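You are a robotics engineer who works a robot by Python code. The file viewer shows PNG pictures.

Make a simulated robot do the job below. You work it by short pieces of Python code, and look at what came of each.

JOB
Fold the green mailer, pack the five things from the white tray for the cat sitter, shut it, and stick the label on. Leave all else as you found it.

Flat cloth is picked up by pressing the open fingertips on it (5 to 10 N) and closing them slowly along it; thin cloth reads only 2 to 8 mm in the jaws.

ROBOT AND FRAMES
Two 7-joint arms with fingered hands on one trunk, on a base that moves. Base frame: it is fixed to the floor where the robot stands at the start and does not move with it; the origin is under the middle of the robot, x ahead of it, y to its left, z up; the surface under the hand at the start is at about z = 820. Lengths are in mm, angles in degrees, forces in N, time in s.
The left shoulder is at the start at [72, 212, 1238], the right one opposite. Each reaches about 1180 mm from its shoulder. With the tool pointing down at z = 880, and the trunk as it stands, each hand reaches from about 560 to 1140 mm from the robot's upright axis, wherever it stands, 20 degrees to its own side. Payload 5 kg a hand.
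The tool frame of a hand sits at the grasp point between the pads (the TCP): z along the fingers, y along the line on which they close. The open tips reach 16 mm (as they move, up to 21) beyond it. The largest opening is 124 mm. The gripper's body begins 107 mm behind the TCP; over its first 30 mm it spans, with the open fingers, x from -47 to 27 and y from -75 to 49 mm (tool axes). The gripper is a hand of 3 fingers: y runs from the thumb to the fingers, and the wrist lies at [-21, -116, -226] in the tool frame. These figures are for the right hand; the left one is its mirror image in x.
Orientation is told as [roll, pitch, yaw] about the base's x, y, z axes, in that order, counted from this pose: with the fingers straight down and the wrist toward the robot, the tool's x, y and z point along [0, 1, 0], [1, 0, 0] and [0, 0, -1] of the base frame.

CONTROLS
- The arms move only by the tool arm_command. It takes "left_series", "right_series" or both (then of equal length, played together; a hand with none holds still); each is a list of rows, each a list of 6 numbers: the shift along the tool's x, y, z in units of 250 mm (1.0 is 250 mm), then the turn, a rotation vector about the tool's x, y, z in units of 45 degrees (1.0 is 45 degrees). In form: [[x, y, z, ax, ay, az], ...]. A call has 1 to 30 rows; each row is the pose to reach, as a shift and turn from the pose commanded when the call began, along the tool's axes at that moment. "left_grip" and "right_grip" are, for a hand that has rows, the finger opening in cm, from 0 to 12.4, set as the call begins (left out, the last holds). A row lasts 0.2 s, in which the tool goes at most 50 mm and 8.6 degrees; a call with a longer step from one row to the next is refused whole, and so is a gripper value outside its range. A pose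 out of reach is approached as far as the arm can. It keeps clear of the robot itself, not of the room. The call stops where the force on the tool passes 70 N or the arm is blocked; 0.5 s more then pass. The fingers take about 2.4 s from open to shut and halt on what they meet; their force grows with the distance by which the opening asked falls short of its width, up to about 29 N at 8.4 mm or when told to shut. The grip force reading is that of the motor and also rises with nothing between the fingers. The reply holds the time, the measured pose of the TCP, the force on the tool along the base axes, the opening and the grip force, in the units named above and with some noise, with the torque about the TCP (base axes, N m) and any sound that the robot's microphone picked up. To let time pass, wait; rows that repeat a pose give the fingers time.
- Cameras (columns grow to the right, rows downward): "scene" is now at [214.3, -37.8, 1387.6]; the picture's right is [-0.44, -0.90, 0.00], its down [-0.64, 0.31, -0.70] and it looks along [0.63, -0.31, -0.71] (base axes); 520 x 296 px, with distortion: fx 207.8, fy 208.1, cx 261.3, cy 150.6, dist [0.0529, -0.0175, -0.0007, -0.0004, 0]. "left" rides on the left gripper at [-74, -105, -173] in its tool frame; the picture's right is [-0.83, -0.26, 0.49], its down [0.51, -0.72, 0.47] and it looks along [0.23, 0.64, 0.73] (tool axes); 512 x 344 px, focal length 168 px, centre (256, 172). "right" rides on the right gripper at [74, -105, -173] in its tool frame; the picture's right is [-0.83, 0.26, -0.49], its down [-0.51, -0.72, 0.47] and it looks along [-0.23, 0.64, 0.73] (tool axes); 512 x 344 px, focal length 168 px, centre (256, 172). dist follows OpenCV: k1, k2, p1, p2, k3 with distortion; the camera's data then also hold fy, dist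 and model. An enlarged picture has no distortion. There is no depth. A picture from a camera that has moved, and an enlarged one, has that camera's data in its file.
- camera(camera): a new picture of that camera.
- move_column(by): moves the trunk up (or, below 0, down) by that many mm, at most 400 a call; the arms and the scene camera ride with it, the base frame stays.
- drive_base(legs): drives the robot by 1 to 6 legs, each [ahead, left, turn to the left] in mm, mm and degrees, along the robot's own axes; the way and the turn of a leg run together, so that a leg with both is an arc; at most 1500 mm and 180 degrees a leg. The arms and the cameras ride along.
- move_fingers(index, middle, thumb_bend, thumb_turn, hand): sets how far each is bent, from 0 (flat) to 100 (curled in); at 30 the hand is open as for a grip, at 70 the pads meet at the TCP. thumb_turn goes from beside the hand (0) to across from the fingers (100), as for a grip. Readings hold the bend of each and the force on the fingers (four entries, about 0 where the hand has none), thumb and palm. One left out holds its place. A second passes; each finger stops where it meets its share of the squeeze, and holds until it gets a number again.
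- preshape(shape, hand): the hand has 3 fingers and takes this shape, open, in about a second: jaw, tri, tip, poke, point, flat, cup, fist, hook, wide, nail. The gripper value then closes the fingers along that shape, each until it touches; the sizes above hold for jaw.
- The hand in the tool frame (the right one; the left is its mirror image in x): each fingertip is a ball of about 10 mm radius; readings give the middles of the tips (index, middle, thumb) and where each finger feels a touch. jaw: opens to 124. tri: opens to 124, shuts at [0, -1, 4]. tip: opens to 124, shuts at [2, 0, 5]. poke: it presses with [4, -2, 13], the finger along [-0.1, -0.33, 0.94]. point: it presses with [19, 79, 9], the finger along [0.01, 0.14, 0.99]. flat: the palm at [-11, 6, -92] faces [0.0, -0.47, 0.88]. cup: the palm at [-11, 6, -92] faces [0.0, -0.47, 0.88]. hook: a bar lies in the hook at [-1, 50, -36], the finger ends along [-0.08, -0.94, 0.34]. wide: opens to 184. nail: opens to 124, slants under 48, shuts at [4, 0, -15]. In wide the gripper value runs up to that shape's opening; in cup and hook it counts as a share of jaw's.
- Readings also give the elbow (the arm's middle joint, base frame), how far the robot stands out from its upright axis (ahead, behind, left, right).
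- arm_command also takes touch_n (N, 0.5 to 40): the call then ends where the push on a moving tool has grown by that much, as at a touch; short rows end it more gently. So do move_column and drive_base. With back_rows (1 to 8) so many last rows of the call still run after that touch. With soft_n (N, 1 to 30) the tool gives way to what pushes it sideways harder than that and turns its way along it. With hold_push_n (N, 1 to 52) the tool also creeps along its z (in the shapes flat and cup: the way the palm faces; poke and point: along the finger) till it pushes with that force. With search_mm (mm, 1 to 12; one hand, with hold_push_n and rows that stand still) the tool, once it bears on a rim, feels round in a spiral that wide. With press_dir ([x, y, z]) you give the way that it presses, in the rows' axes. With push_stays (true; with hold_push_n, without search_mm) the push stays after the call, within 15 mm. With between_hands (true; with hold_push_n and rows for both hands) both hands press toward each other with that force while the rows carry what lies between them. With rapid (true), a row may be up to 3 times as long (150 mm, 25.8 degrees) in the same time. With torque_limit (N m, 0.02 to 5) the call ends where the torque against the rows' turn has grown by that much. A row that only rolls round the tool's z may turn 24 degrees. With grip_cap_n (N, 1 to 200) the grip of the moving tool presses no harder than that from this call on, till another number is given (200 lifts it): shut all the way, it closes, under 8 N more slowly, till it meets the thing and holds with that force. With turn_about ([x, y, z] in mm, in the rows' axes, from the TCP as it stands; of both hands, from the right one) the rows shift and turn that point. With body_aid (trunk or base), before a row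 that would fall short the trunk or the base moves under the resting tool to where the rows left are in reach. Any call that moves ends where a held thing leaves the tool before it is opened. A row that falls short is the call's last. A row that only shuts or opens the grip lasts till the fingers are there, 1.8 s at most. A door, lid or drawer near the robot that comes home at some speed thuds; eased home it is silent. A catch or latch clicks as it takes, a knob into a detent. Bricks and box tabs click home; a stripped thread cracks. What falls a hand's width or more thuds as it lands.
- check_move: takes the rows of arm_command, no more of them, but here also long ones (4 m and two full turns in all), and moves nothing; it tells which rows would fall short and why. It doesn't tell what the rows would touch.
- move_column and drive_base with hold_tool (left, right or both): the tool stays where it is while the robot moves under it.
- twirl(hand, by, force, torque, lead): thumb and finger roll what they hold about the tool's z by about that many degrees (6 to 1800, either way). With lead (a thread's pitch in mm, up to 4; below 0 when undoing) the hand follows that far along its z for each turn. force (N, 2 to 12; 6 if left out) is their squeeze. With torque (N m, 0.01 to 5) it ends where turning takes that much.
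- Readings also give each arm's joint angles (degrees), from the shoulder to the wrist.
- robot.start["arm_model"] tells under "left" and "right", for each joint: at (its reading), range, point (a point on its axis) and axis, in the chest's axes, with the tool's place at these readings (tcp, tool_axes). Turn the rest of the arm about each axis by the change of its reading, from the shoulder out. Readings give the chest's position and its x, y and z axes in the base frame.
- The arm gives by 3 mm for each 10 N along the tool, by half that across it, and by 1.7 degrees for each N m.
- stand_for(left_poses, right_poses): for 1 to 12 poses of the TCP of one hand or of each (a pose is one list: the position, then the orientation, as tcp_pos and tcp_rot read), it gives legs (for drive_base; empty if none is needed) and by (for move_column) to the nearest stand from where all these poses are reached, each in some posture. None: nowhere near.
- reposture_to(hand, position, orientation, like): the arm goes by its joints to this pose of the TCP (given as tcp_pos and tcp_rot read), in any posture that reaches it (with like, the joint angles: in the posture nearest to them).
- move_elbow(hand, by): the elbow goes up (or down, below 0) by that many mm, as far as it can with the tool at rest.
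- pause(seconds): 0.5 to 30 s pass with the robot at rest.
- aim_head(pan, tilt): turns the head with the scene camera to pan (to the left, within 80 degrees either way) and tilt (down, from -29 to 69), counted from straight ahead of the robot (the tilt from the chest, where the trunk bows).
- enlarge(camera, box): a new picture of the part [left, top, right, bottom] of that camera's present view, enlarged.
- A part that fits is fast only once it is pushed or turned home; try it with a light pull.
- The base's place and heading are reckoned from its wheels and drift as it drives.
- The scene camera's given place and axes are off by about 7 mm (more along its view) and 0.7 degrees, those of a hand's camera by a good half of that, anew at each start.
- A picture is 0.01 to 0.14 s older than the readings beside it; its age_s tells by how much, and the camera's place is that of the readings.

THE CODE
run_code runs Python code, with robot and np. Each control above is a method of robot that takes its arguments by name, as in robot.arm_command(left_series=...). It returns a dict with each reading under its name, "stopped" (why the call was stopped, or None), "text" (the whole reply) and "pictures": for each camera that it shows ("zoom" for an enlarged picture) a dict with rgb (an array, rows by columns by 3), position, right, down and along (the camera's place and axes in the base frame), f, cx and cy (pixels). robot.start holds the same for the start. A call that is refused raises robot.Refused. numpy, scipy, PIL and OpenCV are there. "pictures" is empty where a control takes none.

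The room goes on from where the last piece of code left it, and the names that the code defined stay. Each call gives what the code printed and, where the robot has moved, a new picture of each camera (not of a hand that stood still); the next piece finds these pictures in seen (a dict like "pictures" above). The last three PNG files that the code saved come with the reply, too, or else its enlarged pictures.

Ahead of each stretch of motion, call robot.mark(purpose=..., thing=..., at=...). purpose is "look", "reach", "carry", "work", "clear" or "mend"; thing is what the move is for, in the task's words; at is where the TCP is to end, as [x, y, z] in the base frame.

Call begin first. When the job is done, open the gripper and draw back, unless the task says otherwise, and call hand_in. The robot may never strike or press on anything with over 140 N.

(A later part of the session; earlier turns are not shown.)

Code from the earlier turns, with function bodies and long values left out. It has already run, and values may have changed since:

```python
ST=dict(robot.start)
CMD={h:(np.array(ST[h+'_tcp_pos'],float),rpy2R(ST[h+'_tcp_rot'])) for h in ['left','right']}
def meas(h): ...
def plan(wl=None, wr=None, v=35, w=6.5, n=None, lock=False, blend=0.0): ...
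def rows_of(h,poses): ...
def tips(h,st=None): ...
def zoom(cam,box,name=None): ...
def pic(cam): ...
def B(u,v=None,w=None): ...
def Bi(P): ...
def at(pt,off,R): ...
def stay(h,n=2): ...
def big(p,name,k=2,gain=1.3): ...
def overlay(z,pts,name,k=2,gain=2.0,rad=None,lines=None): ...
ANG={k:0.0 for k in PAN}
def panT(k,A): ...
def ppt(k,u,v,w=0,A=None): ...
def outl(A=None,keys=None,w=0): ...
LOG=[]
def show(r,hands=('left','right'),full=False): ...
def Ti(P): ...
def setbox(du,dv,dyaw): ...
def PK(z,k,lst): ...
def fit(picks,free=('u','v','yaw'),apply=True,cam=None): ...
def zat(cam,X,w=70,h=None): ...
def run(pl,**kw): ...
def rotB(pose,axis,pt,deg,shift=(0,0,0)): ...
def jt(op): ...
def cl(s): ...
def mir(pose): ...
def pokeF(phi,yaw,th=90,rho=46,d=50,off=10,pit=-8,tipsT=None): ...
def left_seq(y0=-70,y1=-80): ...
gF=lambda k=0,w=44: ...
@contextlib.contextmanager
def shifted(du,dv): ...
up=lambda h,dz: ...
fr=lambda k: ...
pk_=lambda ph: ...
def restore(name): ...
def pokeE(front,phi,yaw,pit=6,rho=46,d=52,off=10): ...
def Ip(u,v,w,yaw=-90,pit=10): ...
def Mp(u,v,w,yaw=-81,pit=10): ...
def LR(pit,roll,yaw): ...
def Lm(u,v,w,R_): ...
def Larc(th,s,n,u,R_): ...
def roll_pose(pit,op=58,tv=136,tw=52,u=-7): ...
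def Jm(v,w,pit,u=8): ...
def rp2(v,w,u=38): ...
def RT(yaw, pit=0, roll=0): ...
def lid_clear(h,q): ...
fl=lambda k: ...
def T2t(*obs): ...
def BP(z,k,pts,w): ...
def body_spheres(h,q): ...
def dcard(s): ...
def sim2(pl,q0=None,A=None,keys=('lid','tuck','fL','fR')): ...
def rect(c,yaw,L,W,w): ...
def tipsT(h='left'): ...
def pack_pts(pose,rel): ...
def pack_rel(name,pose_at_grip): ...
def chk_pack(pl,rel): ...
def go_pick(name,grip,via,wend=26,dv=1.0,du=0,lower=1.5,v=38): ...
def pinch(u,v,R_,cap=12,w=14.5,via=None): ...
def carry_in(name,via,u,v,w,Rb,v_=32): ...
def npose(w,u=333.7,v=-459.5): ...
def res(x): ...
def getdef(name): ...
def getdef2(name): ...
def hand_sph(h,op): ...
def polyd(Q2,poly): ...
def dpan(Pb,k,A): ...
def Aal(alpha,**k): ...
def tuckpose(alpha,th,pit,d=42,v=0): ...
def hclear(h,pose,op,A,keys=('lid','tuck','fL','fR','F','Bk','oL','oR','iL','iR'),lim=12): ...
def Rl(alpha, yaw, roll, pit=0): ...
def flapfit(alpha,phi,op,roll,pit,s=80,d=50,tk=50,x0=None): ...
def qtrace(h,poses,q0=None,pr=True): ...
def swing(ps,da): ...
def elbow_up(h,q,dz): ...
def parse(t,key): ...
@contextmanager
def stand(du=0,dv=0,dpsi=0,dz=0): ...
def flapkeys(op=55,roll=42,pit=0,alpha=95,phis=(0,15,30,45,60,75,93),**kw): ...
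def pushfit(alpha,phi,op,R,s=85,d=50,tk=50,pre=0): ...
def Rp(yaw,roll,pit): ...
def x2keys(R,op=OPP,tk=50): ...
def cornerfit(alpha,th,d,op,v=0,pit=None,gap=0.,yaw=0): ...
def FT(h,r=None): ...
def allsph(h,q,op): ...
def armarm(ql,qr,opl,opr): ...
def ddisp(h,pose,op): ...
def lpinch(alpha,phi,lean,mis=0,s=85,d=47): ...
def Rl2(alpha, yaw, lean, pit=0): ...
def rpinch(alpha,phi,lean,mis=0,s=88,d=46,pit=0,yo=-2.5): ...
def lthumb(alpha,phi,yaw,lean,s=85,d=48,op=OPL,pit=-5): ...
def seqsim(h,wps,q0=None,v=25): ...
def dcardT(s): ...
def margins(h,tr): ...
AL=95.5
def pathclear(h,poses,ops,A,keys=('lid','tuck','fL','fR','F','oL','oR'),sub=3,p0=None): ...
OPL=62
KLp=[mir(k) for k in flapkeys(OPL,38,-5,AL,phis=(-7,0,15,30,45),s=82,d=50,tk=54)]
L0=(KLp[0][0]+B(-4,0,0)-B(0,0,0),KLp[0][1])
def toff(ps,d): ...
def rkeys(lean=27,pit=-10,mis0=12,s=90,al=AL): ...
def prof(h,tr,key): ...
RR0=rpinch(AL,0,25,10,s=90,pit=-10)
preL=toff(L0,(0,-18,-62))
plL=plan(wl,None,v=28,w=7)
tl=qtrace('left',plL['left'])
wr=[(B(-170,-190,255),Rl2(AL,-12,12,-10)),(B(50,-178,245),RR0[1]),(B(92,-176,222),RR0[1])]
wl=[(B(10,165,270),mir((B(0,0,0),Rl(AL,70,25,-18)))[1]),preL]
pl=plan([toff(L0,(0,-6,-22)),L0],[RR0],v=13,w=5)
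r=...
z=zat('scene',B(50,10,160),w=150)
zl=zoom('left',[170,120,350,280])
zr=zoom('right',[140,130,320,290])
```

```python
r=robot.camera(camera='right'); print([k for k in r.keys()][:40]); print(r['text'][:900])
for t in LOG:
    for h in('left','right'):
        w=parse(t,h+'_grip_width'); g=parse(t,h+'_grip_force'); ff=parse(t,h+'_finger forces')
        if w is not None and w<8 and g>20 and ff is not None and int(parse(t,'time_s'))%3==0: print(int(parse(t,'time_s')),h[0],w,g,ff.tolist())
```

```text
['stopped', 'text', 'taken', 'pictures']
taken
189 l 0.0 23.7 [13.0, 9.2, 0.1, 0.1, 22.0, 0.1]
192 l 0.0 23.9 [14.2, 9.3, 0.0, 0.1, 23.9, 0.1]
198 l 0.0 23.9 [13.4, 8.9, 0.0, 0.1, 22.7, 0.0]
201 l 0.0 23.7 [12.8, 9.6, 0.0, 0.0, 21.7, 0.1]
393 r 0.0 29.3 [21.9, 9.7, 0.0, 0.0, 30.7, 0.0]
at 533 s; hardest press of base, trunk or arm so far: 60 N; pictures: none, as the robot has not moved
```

```python
def rk(a,p,lean,m,t): return rpinch(a,p,lean,m,s=91,pit=t)
KRs=[(AL,0,25,12,-10),(AL,15,25,12,-9),(AL,30,26,10,-7),(AL,45,26,7,-5),(AL,60,27,3,-2),(95,75,28,1,0),(94,92,29,-1,0)]
KR=[rk(*k) for k in KRs]
OPL=62
def lthumb(alpha,phi,yaw,lean,s=85,d=48,op=62,pit=-5):
    R=Rl(alpha,yaw,lean,pit); A=Aal(alpha,fR=phi); N,Q=hand_sph('right',op); isT=np.array([n.startswith('t') for n in N]); b=25.
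    for _ in range(60):
        ps=(at(B(ppt('fR',155.5+s,-113-d,-2.5-b,A)),jt(op),R),R); dt=(dpan(Bi(ps[0]+Q[:,:3]@R.T),'fR',A)[0]-Q[:,3])[isT].min()
        if abs(dt)<0.05: break
        b-=0.7*dt
    return mir(ps)
KL=KLp[1:]+[lthumb(AL,60,80,39),lthumb(95,75,77,40),lthumb(94,93,76,40)]
robot.mark(purpose='work',thing='side flaps of the lid',at=[float(x) for x in KR[-1][0]])
pl=plan(KL[:3],KR[:3],v=6,w=4.5,lock=True); print(len(pl['left']))
r=run(pl,touch_n=10); print(r['right_fingertips'],FT('left'),FT('right'))
def views(A,keys=('lid','tuck','fL','fR','F'),c=(40,0,160),w=150,bl=(150,100,370,290),br=(110,110,330,300)):
    global z,zl,zr
    z=zat('scene',B(*c),w=w); overlay(z,[],'a1',k=2.6,gain=1.5,lines=outl(A,keys=keys))
    zl=zoom('left',bl); overlay(zl,[],'a2',k=2.4,gain=1.7,lines=outl(A,keys=keys))
    zr=zoom('right',br); overlay(zr,[],'a3',k=2.4,gain=1.7,lines=outl(A,keys=keys))
views(Aal(AL,fL=30,fR=30))
```

```text
8
L B [75.6, 127.5, 163.6] r [32.4, -4.8, -100.7] F [-0.4, 1.3, 0.8] w 55.6 gf 4.1 ff [0.0, 1.2, 0.1, 0.0, 2.9, 0.0]
R B [72.7, -155.8, 173.9] r [22.2, -2.3, -42.6] F [1.0, -1.9, -1.1] w 1.0 gf 27.8 ff [14.9, 10.1, 0.0, 0.0, 23.6, 0.0]
  > left_touch: [-, [20.2, 36.9, 16.1], [-3.3, -36.4, -26.5]]
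  > right_touch: [[5.0, 0.1, 3.0], [-15.7, 1.3, 4.2], [-0.1, -2.0, 4.4]]
[[5.5, 7.9, 3.8], [-15.0, 9.5, 4.8], [-1.2, -9.9, 3.8]] (array([0.1, 1.4, 0.8]), array([-0.04, -0.02, -0.12])) (array([ 0.2, -2.1, -1.1]), array([-0.12,  0.04,  0.07]))
at 535 s; hardest press of base, trunk or arm so far: 60 N; pictures: scene, right, left, a1.png, a2.png, a3.png
```

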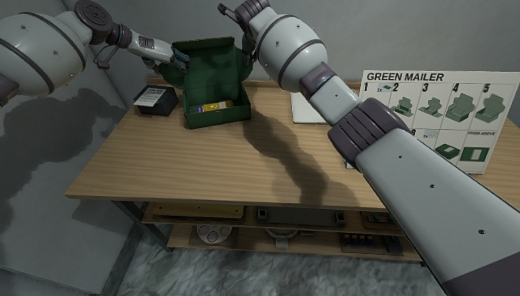

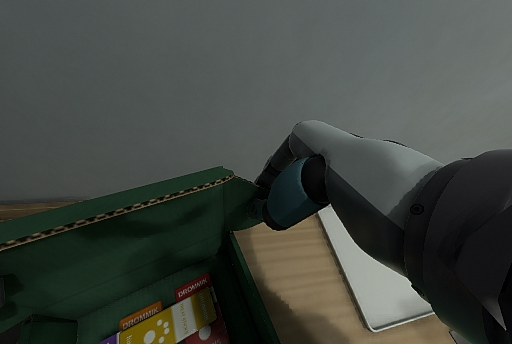

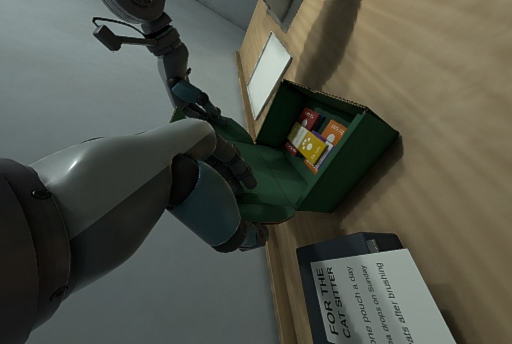

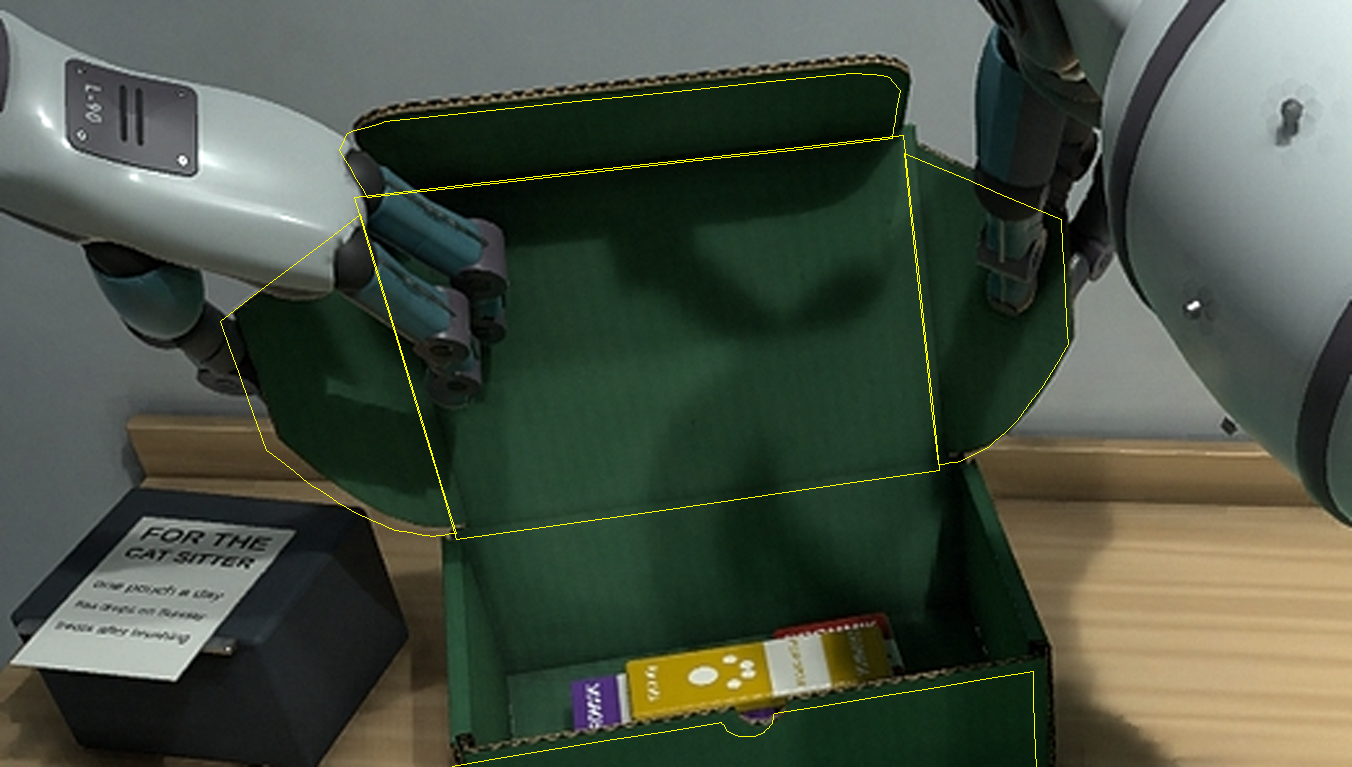

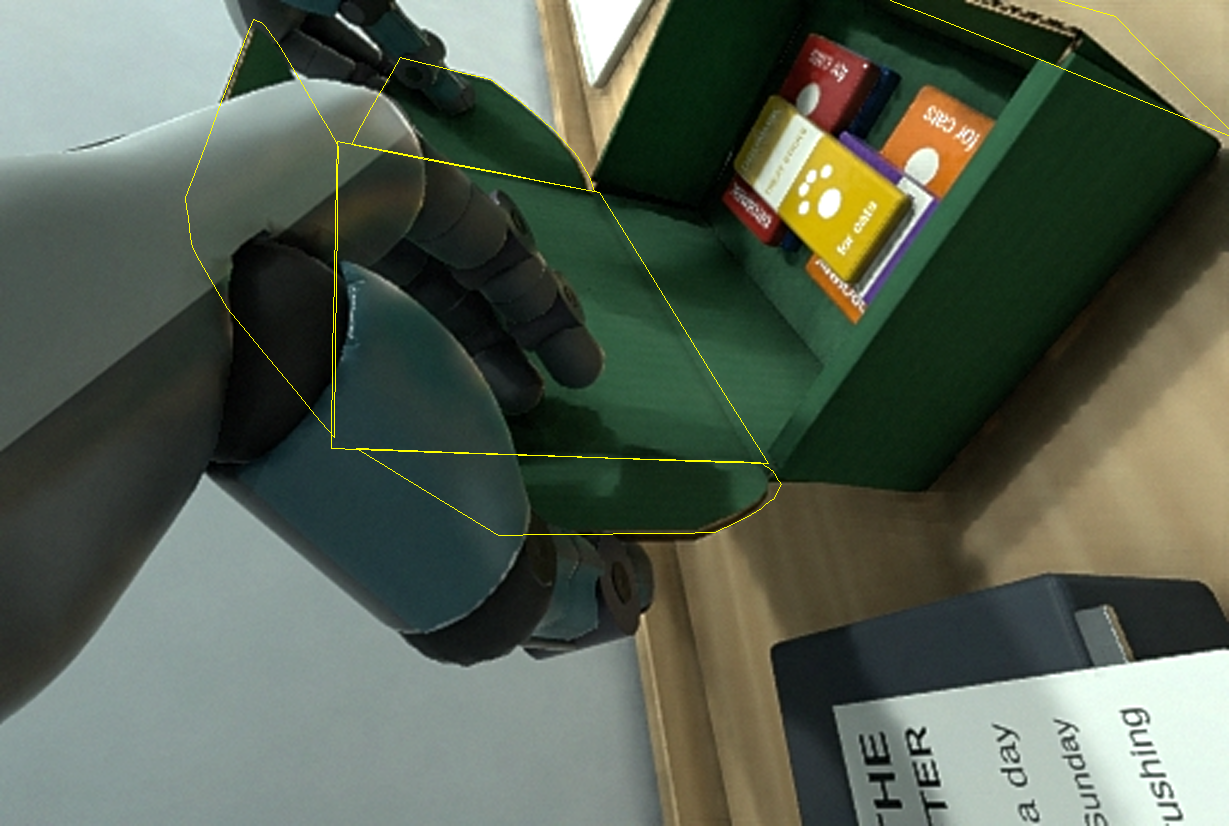

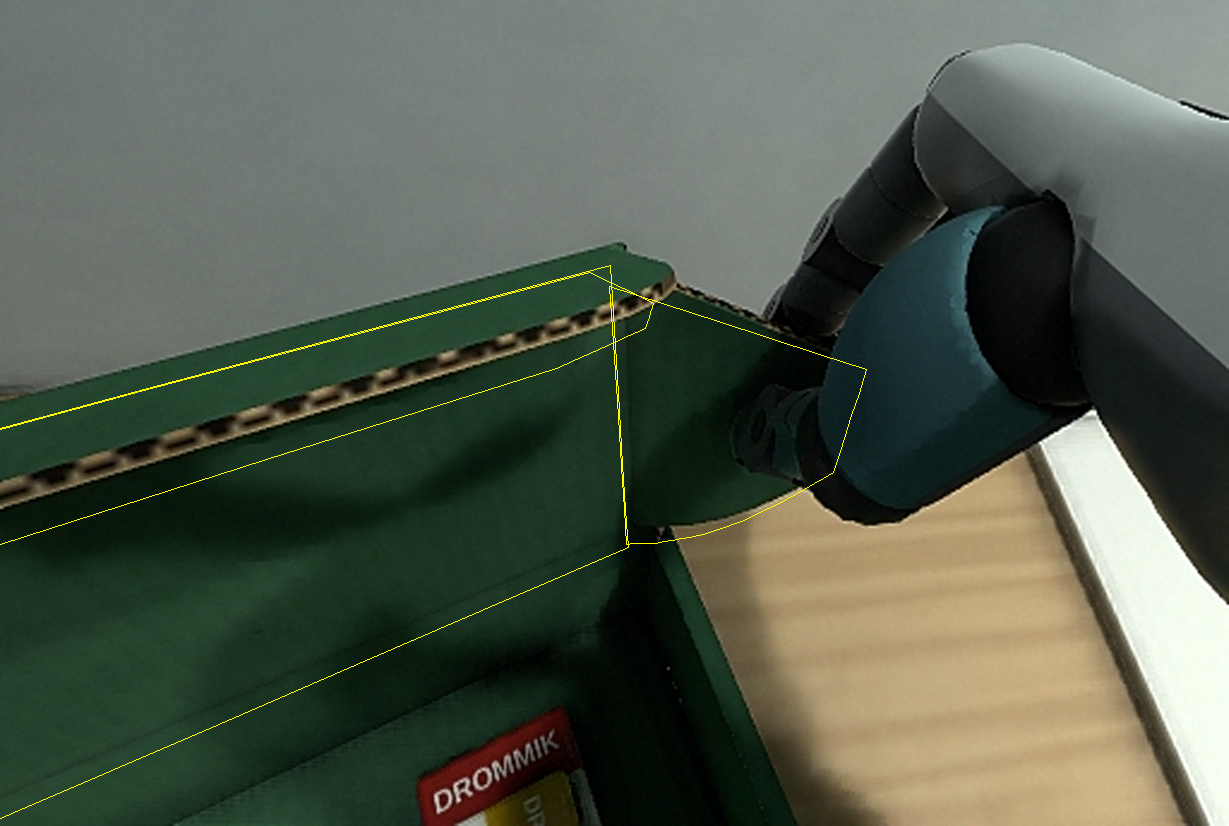

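```python
z=zat('scene',B(20,0,130),w=135,h=100); big(z,'a1',2.6,2.0)
big(zl,'a2',2.4,2.0); big(zr,'a3',2.4,2.0)
```

```text
at 535 s; hardest press of base, trunk or arm so far: 60 N; pictures: a1.png, a2.png, a3.png
```

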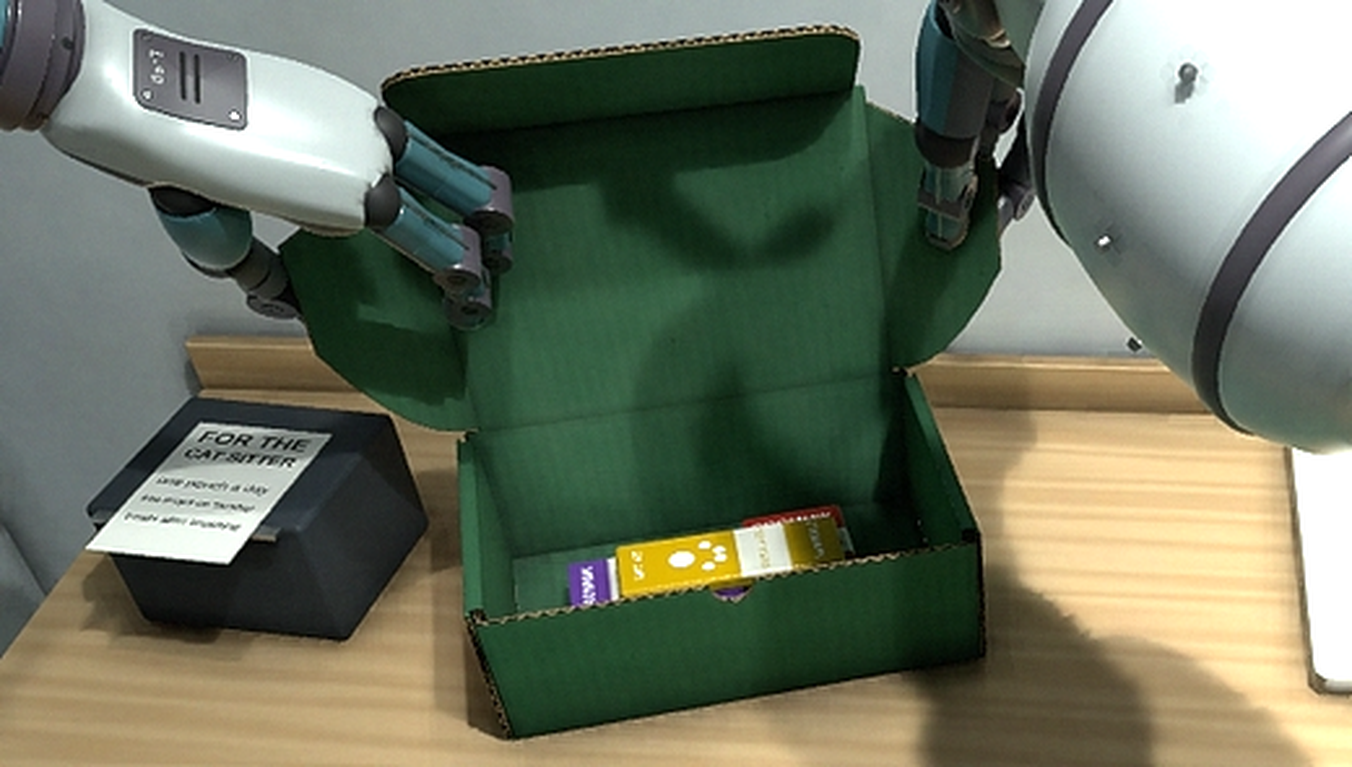

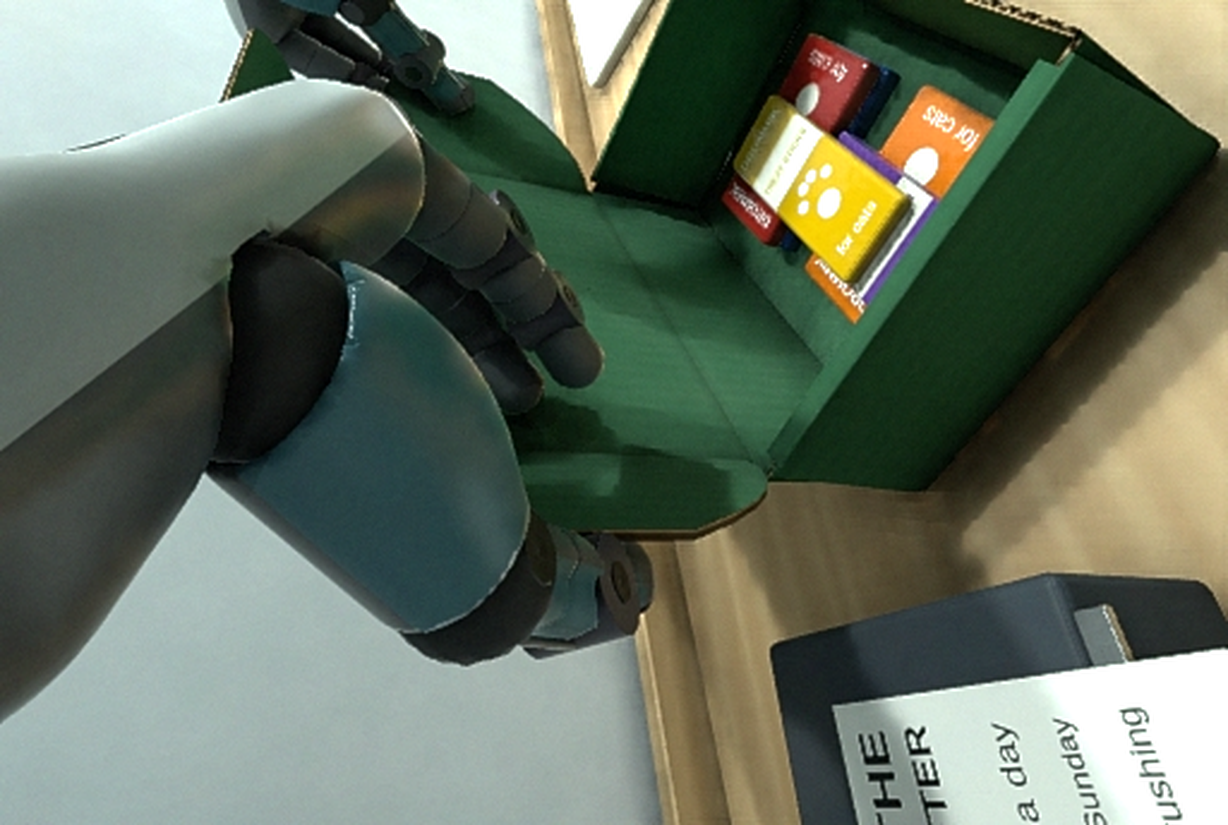

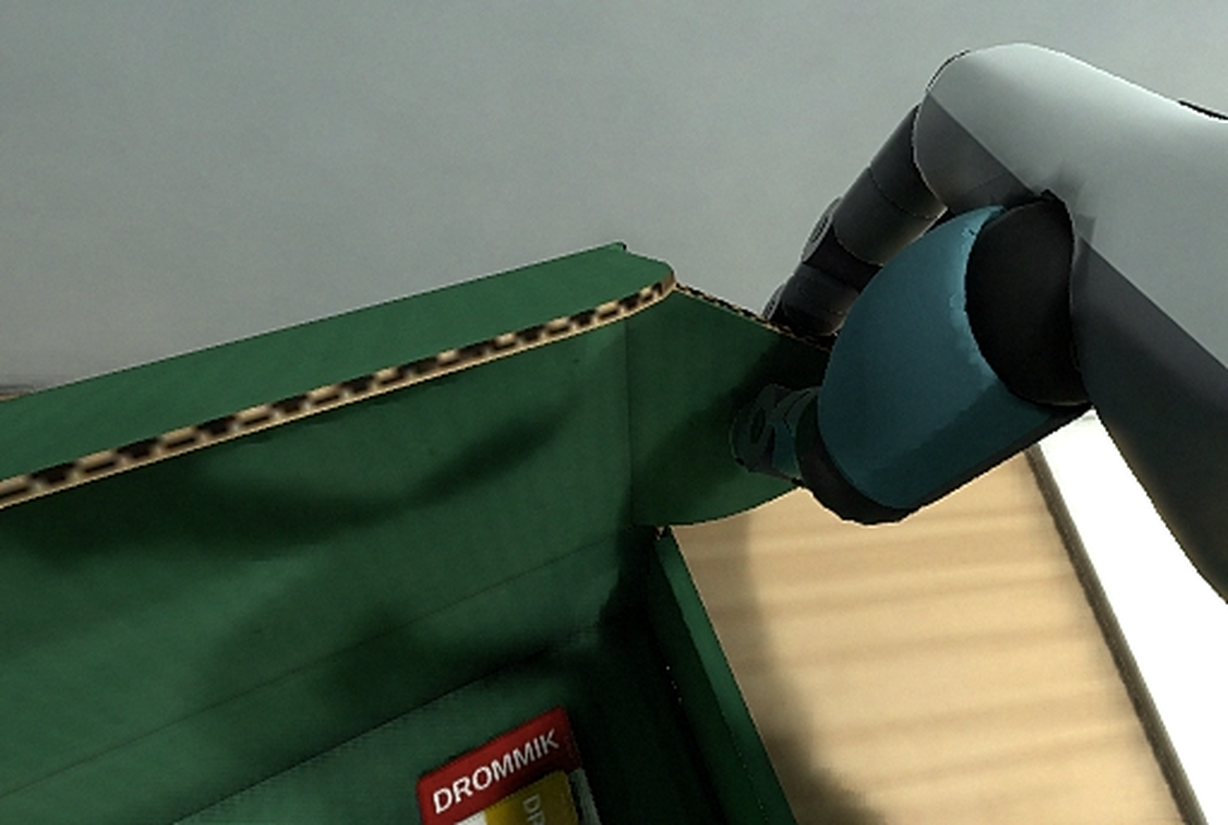

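```python
ANG['fL']=30; ANG['fR']=35
picks=PK(z,2.6,[(278,250,'fL',276,182),(316,355,'fL',222,182),(1001,270,'fR',222,-182),(863,87,'lid',306,-113),(710,590,'F',-155.5,10.8),(753,583,'F',-155.5,-10.8),(478,622,'F',-155.5,121),(975,542,'F',-155.5,-121),(473,430,'lid',155.5,113),(893,372,'lid',155.5,-113)])
picks+=PK(zl,2.4,[(696,531,'fL',222,182),(488,78,'fR',222,-182),(593,192,'lid',155.5,-113),(1073,37,'F',-155.5,121)])
picks+=PK(zr,2.4,[(625,246,'lid',306,-113),(633,527,'lid',155.5,-113)])
fit(picks,free=('u','v','yaw','lid','fL','fR','w','pitch'),apply=False)
fit(picks,free=('u','v','yaw','lid','fL','fR'))
print(Bi(meas('left')[0]).round(1),Bi(meas('right')[0]).round(1))
def pinch_on(h='right',k='fR',A=None):
    T=np.linalg.inv(panT(k,A or ANG)); return [((T@np.r_[p,1])[:3]-[155.5,-113 if k=='fR' else 113,0]).round(1).tolist() for p in Bi(tips(h))]
print(pinch_on(),pinch_on('left','fL'))
```

```text
fit {'u': np.float64(6.7), 'v': np.float64(-5.7), 'yaw': np.float64(0.2), 'lid': np.float64(0.7), 'fL': np.float64(28.9), 'fR': np.float64(34.4), 'w': np.float64(1.4), 'pitch': np.float64(-0.3)} res mm [1.5, 1.1, 0.4, 0.4, 1.3, 1.2, 2.8, 1.2, 3.4, 0.4, 0.6, 0.3, 3.7, 1.8, 0.8, 1.5] 
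fit {'u': np.float64(6.9), 'v': np.float64(-6.0), 'yaw': np.float64(0.2), 'lid': np.float64(0.3), 'fL': np.float64(28.9), 'fR': np.float64(34.7)} res mm [1.1, 2.0, 1.2, 1.1, 0.7, 0.8, 2.8, 1.6, 4.6, 1.5, 0.8, 2.0, 4.0, 1.3, 0.5, 1.4] 
box in table frame [209.5  79.6   0. ] 17.75
[ 69.1 133.3 163.6] [  65.3 -150.   173.9]
[[94.6, -40.1, -9.1], [85.1, -58.3, -9.1], [89.9, -43.6, 9.0]] [[78.6, 3.7, 33.4], [92.5, -10.6, 21.6], [80.2, 55.1, -16.8]]
at 535 s; hardest press of base, trunk or arm so far: 60 N; pictures: none, as the robot has not moved
```

```python
AL=180-ANG['Bk']-ANG['lid']; print(AL, hclear('left',meas('left'),OPL,ANG))
def rk(a,p,lean,m,t): return rpinch(a,p,lean,m,s=90.5,d=45,pit=t,yo=-1.5)
print(Bi(rk(AL,34.7,26,5,-7)[0]).round(1),Bi(CMD['right'][0]).round(1))
KRs=[(AL,47,26,5,-5),(AL,62,27,4,-2),(94.5,77,28,3,0),(94,92,29,3,0)]
KR=[rk(*k) for k in KRs]
KL=[mir(flapfit(AL,45,OPL,38,-5,s=83,d=50,tk=54)[0]),lthumb(AL,61,80,39),lthumb(94.5,77,77,40),lthumb(94,94,76,40)]
for k,a in zip(KL,(45,61,77,94)): print(Bi(k[0]).round(0),hclear('left',k,OPL,Aal(94.5,fL=a)))
pl=plan(KL,KR,v=8,w=5,lock=True); print(len(pl['left']))
tl=qtrace('left',pl['left']); tr=qtrace('right',pl['right']); print(margins('left',tl),margins('right',tr),round(min(armarm(a[0],b[0],OPL,2.5) for a,b in zip(tl,tr))))
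r=run(pl,touch_n=10); print(r['right_fingertips'],FT('left'),FT('right'))
views(Aal(94,fL=93,fR=92),bl=(150,80,390,290),br=(110,110,350,320))
```

```text
94.74949661700016 {'lid': {'m0': 4.9, 'm': 7.3}, 'tuck': {'m': 11.8}, 'fL': {'t0': 8.2, 't': 3.9}}
[  67.  -150.9  173.9] [  65.3 -150.   173.9]
[ 66. 120. 167.] {'lid': {'m0': -0.4, 'm': 1.7}, 'tuck': {'m': 6.0, 'p': 3.5}, 'fL': {'t0': 8.1, 't': 0.0}}
[ 59. 108. 170.] {'lid': {'m0': 2.1, 'm': 4.1}, 'tuck': {'m': 8.4, 'p': 5.4}, 'fL': {'t0': 4.6, 't': -0.0}}
[ 51.  93. 170.] {'lid': {'m0': 8.4, 'm': 10.3}, 'fL': {'t0': 0.0, 't': 0.7}}
[ 47.  79. 170.] {'fL': {'t0': 0.1, 't': 2.0}}
11
{'card': 552, 'wall': 140, 'table': 253, 'err': 0, 'q4': 70, 'q6': 50, 'q7': 81, 'q6min': 40} {'card': 136, 'wall': 506, 'table': 188, 'err': 0, 'q4': 31, 'q6': 94, 'q7': 119, 'q6min': 74} 21
L B [46.5, 81.1, 170.8] r [36.4, -3.5, -78.8] F [-0.6, 1.4, -0.7] w 61.8 gf 0.1 ff [0.1, 0.0, 0.1, 0.0, 2.1, 0.1]
R B [43.6, -113.5, 177.3] r [24.7, -0.6, -95.0] F [-0.3, -1.0, -1.0] w 1.1 gf 27.8 ff [15.1, 10.0, 0.0, 0.0, 23.8, 0.0]
  > left_touch: [-, -, [-1.7, -31.9, 2.7]]
  > right_touch: [[5.3, 0.1, 3.8], [-15.3, 0.6, 4.3], [0.2, -3.0, 3.4]]
[[5.5, 7.9, 3.8], [-15.1, 7.9, 3.5], [0.0, -9.8, 3.4]] (array([-0. ,  1.5, -0.7]), array([-0.02, -0.02, -0.03])) (array([-0.7, -0.8, -1. ]), array([-0.05,  0.13,  0.  ]))
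at 538 s; hardest press of base, trunk or arm so far: 60 N; pictures: scene, right, left, a1.png, a2.png, a3.png
```

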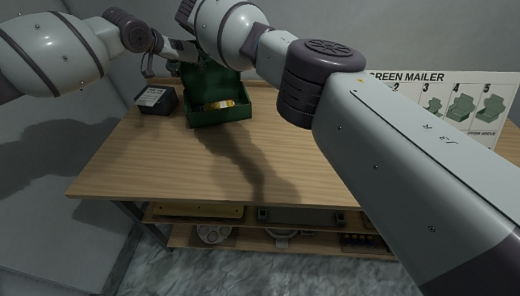

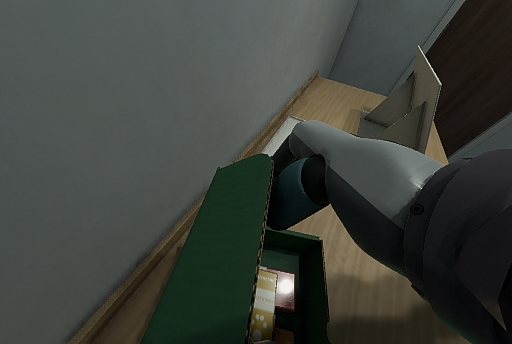

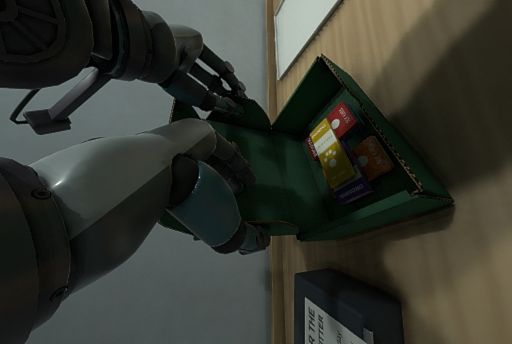

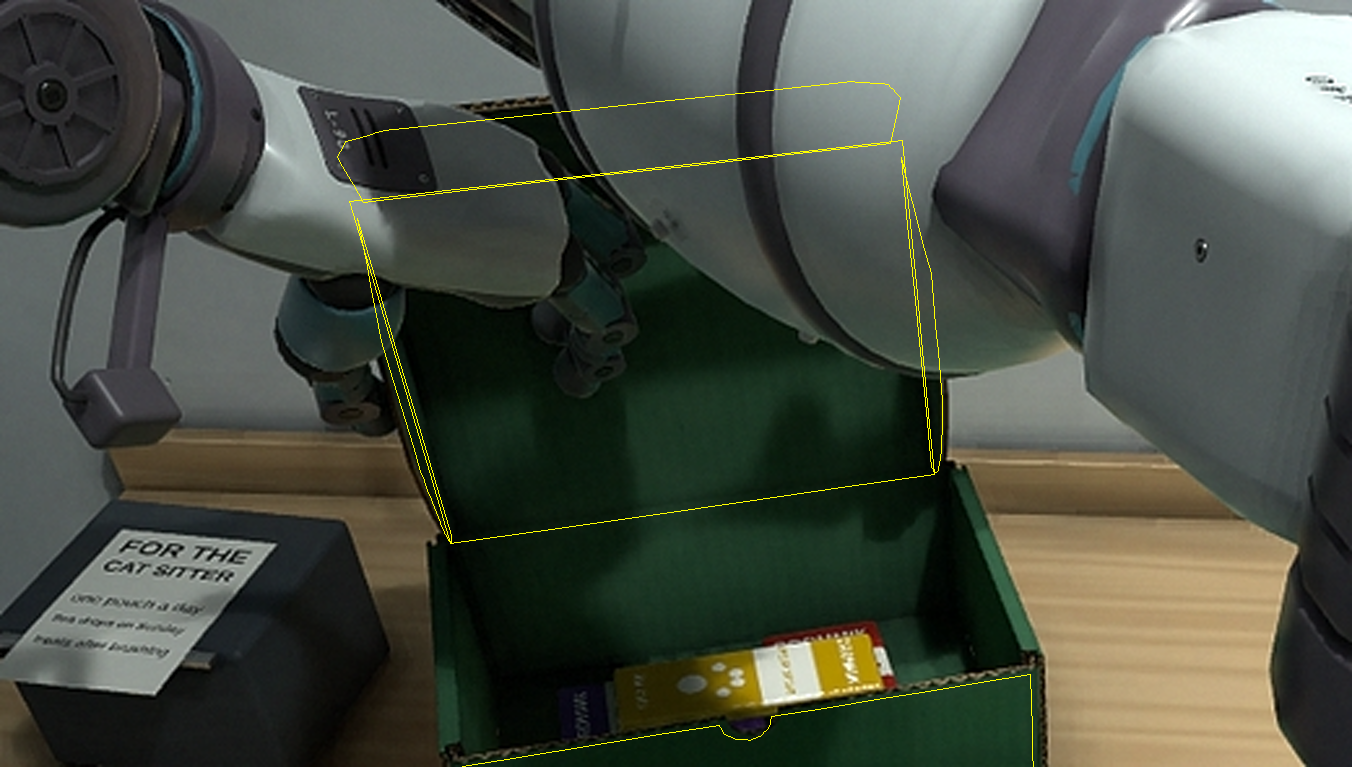

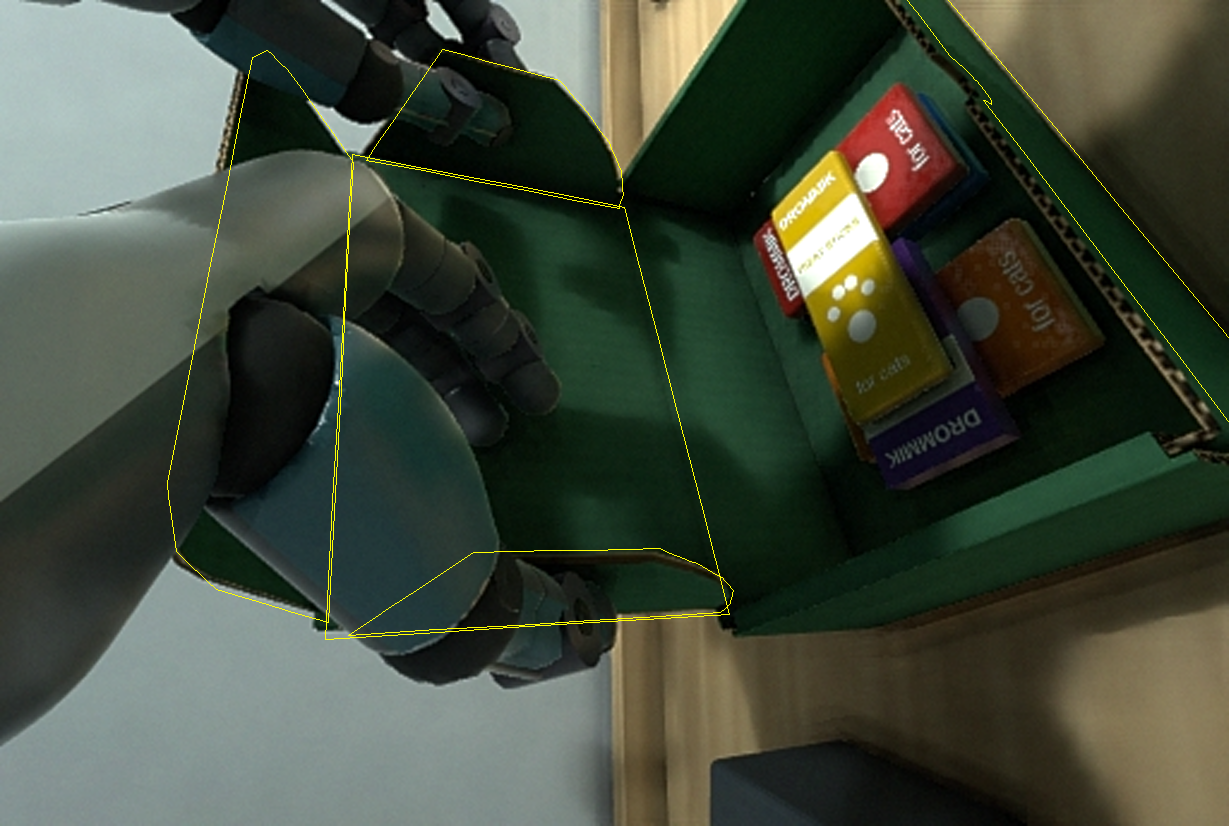

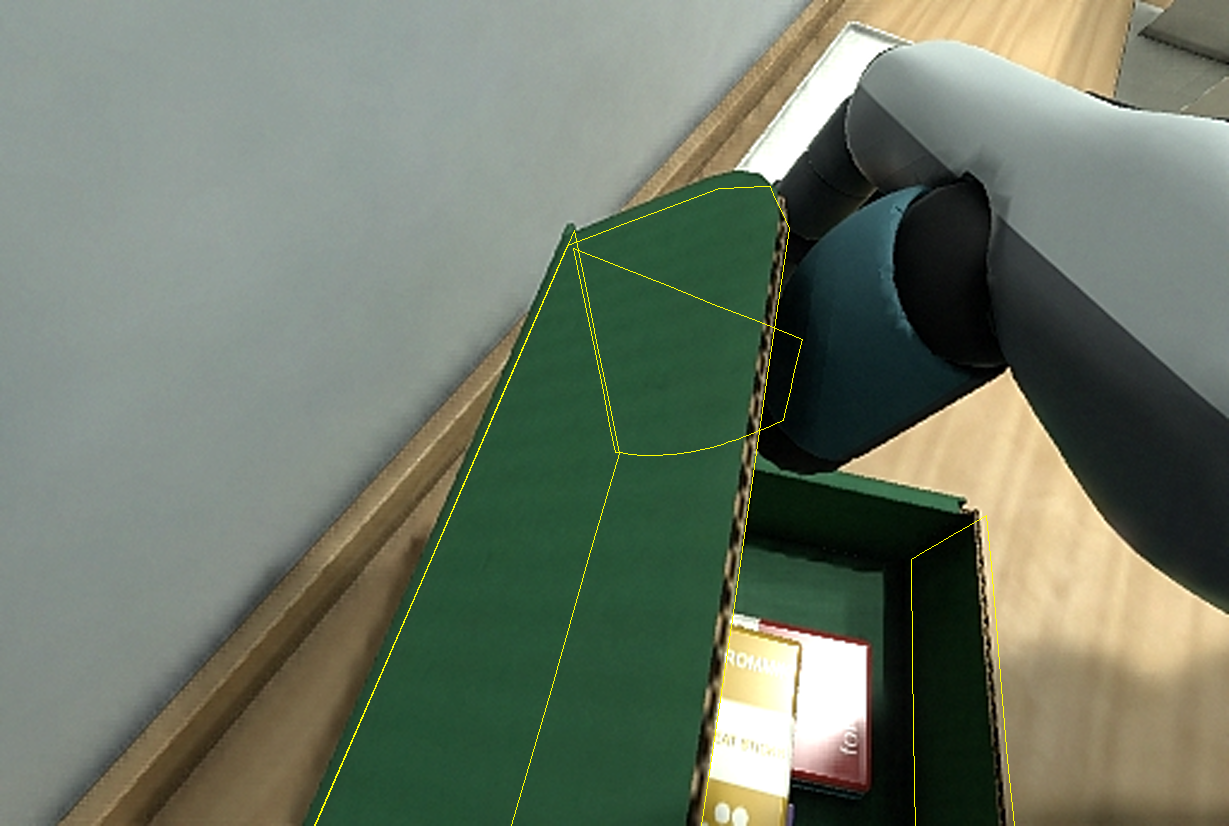

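```python
setbox(2,-2,0); ANG.update(fL=93,fR=92); ANG['lid']=180-94.5-ANG['Bk']; ANG['tuck']=53
hinge=ppt('lid',155.5,0,-1)
def swing2(ps,da,lag,off,dz=0,dv=0):
    P=ps[0]+ps[1]@np.array(off,float); P2=rotB((P,ps[1]),(0,-1,0),hinge,da)[0]+B(0,dv,dz)-B(0,0,0); R2=rotB(ps,(0,-1,0),hinge,da-lag)[1]
    return at(P2,off,R2),R2
R_s=CMD['right']; L_s=CMD['left']
das=[8,16,24,32,40,50]
SR=[swing2(R_s,d,d*0.08,(-2,0,4),dz=-min(2,d/4)) for d in das]; SL=[swing2(L_s,d,d*0.14,(0,-41,3),dv=-1) for d in das]
for d,a,b in zip(das,SR,SL):
    A=Aal(94.5-d); print(d,Bi(a[0]).round(0),hclear('right',a,2.5,A,keys=('tuck','F','oR','iR'),lim=20),Bi(b[0]).round(0),hclear('left',b,OPL,A,keys=('tuck','lid','F','oL'),lim=20), 'cam w',Bi(b[0]+b[1]@[-74,-105,-173]).round(0),ddisp('left',b,OPL))
pl=plan(SL,SR,v=8,w=4,lock=True); print(len(pl['left']))
tl=qtrace('left',pl['left']); tr=qtrace('right',pl['right']); print(margins('left',tl),margins('right',tr),round(min(armarm(a[0],b[0],OPL,2.5) for a,b in zip(tl,tr))))
print(tl[-1],tr[-1])
print(robot.check_move(left_series=rows_of('left',pl['left']),right_series=rows_of('right',pl['right']))['text'])
```

```text
8 [  28. -111.  168.] {'tuck': {'t': 17.6}} [ 32.  82. 164.] {'lid': {'m0': 14.3, 'm': 16.2}} cam w [-158.  159.  231.] 106.0
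16 [  16. -111.  160.] {'tuck': {'t': 16.7}} [ 21.  82. 156.] {'tuck': {'m': 19.2, 'p': 18.8}, 'lid': {'m0': 14.0, 'm': 15.8}} cam w [-176.  159.  199.] 103.0
24 [   5. -111.  150.] {'tuck': {'t': 15.8}} [ 10.  82. 146.] {'tuck': {'m': 17.2, 'p': 16.6}, 'lid': {'m0': 13.8, 'm': 15.5}} cam w [-190.  159.  166.] 99.0
32 [  -5. -111.  138.] {'tuck': {'t': 14.9, 'p': 19.4}} [  1.  82. 136.] {'tuck': {'m': 15.3, 'p': 14.5}, 'lid': {'m0': 13.5, 'm': 15.1}} cam w [-200.  159.  131.] 96.0
40 [ -13. -111.  125.] {'tuck': {'t': 14.0, 'p': 18.7}} [ -6.  82. 123.] {'tuck': {'m': 13.4, 'p': 12.3}, 'lid': {'m0': 13.3, 'm': 14.8}} cam w [-205.  159.   95.] 92.0
50 [ -20. -111.  107.] {'tuck': {'t': 12.8, 'p': 17.8}, 'oR': {'m0': 2.8, 'm': 3.4}, 'iR': {'m0': 2.9, 'm': 4.4}} [-12.  82. 107.] {'tuck': {'m': 11.1, 'p': 9.7}, 'lid': {'m0': 13.0, 'm': 14.4}, 'F': {'t': 15.9}, 'oL': {'t0': 11.0, 't': 10.8}} cam w [-205.  159.   49.] 88.0
12
{'card': 506, 'wall': 114, 'table': 68, 'err': 0, 'q4': 88, 'q6': 36, 'q7': 31, 'q6min': 24} {'card': 143, 'wall': 511, 'table': 82, 'err': 0, 'q4': 41, 'q6': 94, 'q7': 170, 'q6min': 89} 20
(array([ 61.99191167,  51.43133869, -48.65396347, 101.44857196,
       -25.89739187, -24.04290068,   9.42754311]), np.float64(0.004548945115924657), array([-437.97418575,  432.4086706 ,  168.01291055]), array([-73.97517816, 180.54213663, 148.85340049])) (array([ 86.97605079,   5.49752842, -76.73764325,  74.3848055 ,
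       -14.10624335, -88.69408885, 169.64197386]), np.float64(0.008018309094190414), array([-231.79398184, -362.1425952 ,  183.16521865]), array([-13.05635105,  22.91267414, 168.7823356 ]))
every row is in reach
left fingertips at the last pose, as now bent (base frame): [[945.0, -126.0, 928.0], [947.0, -121.0, 951.0], [906.0, -54.0, 922.0]]
right fingertips at the last pose, as now bent (base frame): [[997.0, -275.0, 932.0], [990.0, -277.0, 912.0], [988.0, -259.0, 928.0]]
at 538 s; hardest press of base, trunk or arm so far: 60 N; pictures: scene
```

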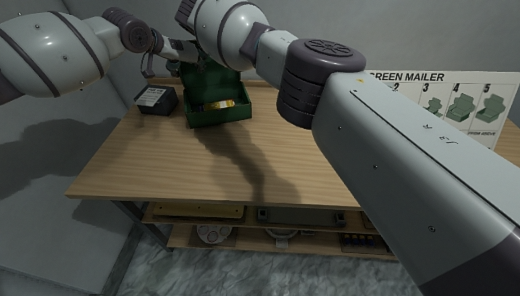

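```python
das=[8,16,24,32,40,47]
SR=[swing2(R_s,d,d*0.12,(-2,0,4),dz=-min(1.5,d/5)) for d in das]; SL=[swing2(L_s,d,d*0.2,(0,-41,3),dv=-1) for d in das]
robot.mark(purpose='work',thing='lid of the green mailer',at=[float(x) for x in SR[-1][0]])
pl=plan(SL,SR,v=8,w=4,lock=True); print(len(pl['left']))
r=run(pl,touch_n=12); print(r['right_fingertips'],FT('left'),FT('right'),r['right_joint angles'])
views(Aal(47.5),c=(0,0,130),bl=(130,60,400,300),br=(130,110,400,344))
```

```text
12
L B [-10.8, 79.8, 113.1] r [73.6, -9.2, -83.3] F [-2.1, 1.2, 0.4] w 62.1 gf 0.0 ff [0.1, 0.1, 0.0, 0.1, 1.7, 0.1]
R B [-17.7, -111.1, 114.5] r [66.7, 3.3, -94.0] F [-1.0, -2.1, 4.7] w 0.4 gf 27.8 ff [17.8, 8.3, 0.0, 0.0, 24.5, 0.1]
  > left_touch: [-, -, [-2.0, -32.8, 2.9]]
  > right_touch: [[5.5, 0.5, 4.6], [-14.8, 0.0, 4.3], [0.4, -2.8, 2.8]]
[[5.5, 7.9, 3.8], [-15.1, 7.9, 3.5], [0.0, -9.8, 3.4]] (array([-1.5,  1.9,  0.4]), array([ 0.02, -0.03, -0.01])) (array([-1.7, -1.6,  4.7]), array([-0.02, -0.11, -0.02])) [95.0, 6.2, -86.2, 74.5, -0.9, -90.6, 173.3]
at 542 s; hardest press of base, trunk or arm so far: 60 N; pictures: scene, right, left, a1.png, a2.png, a3.png
```

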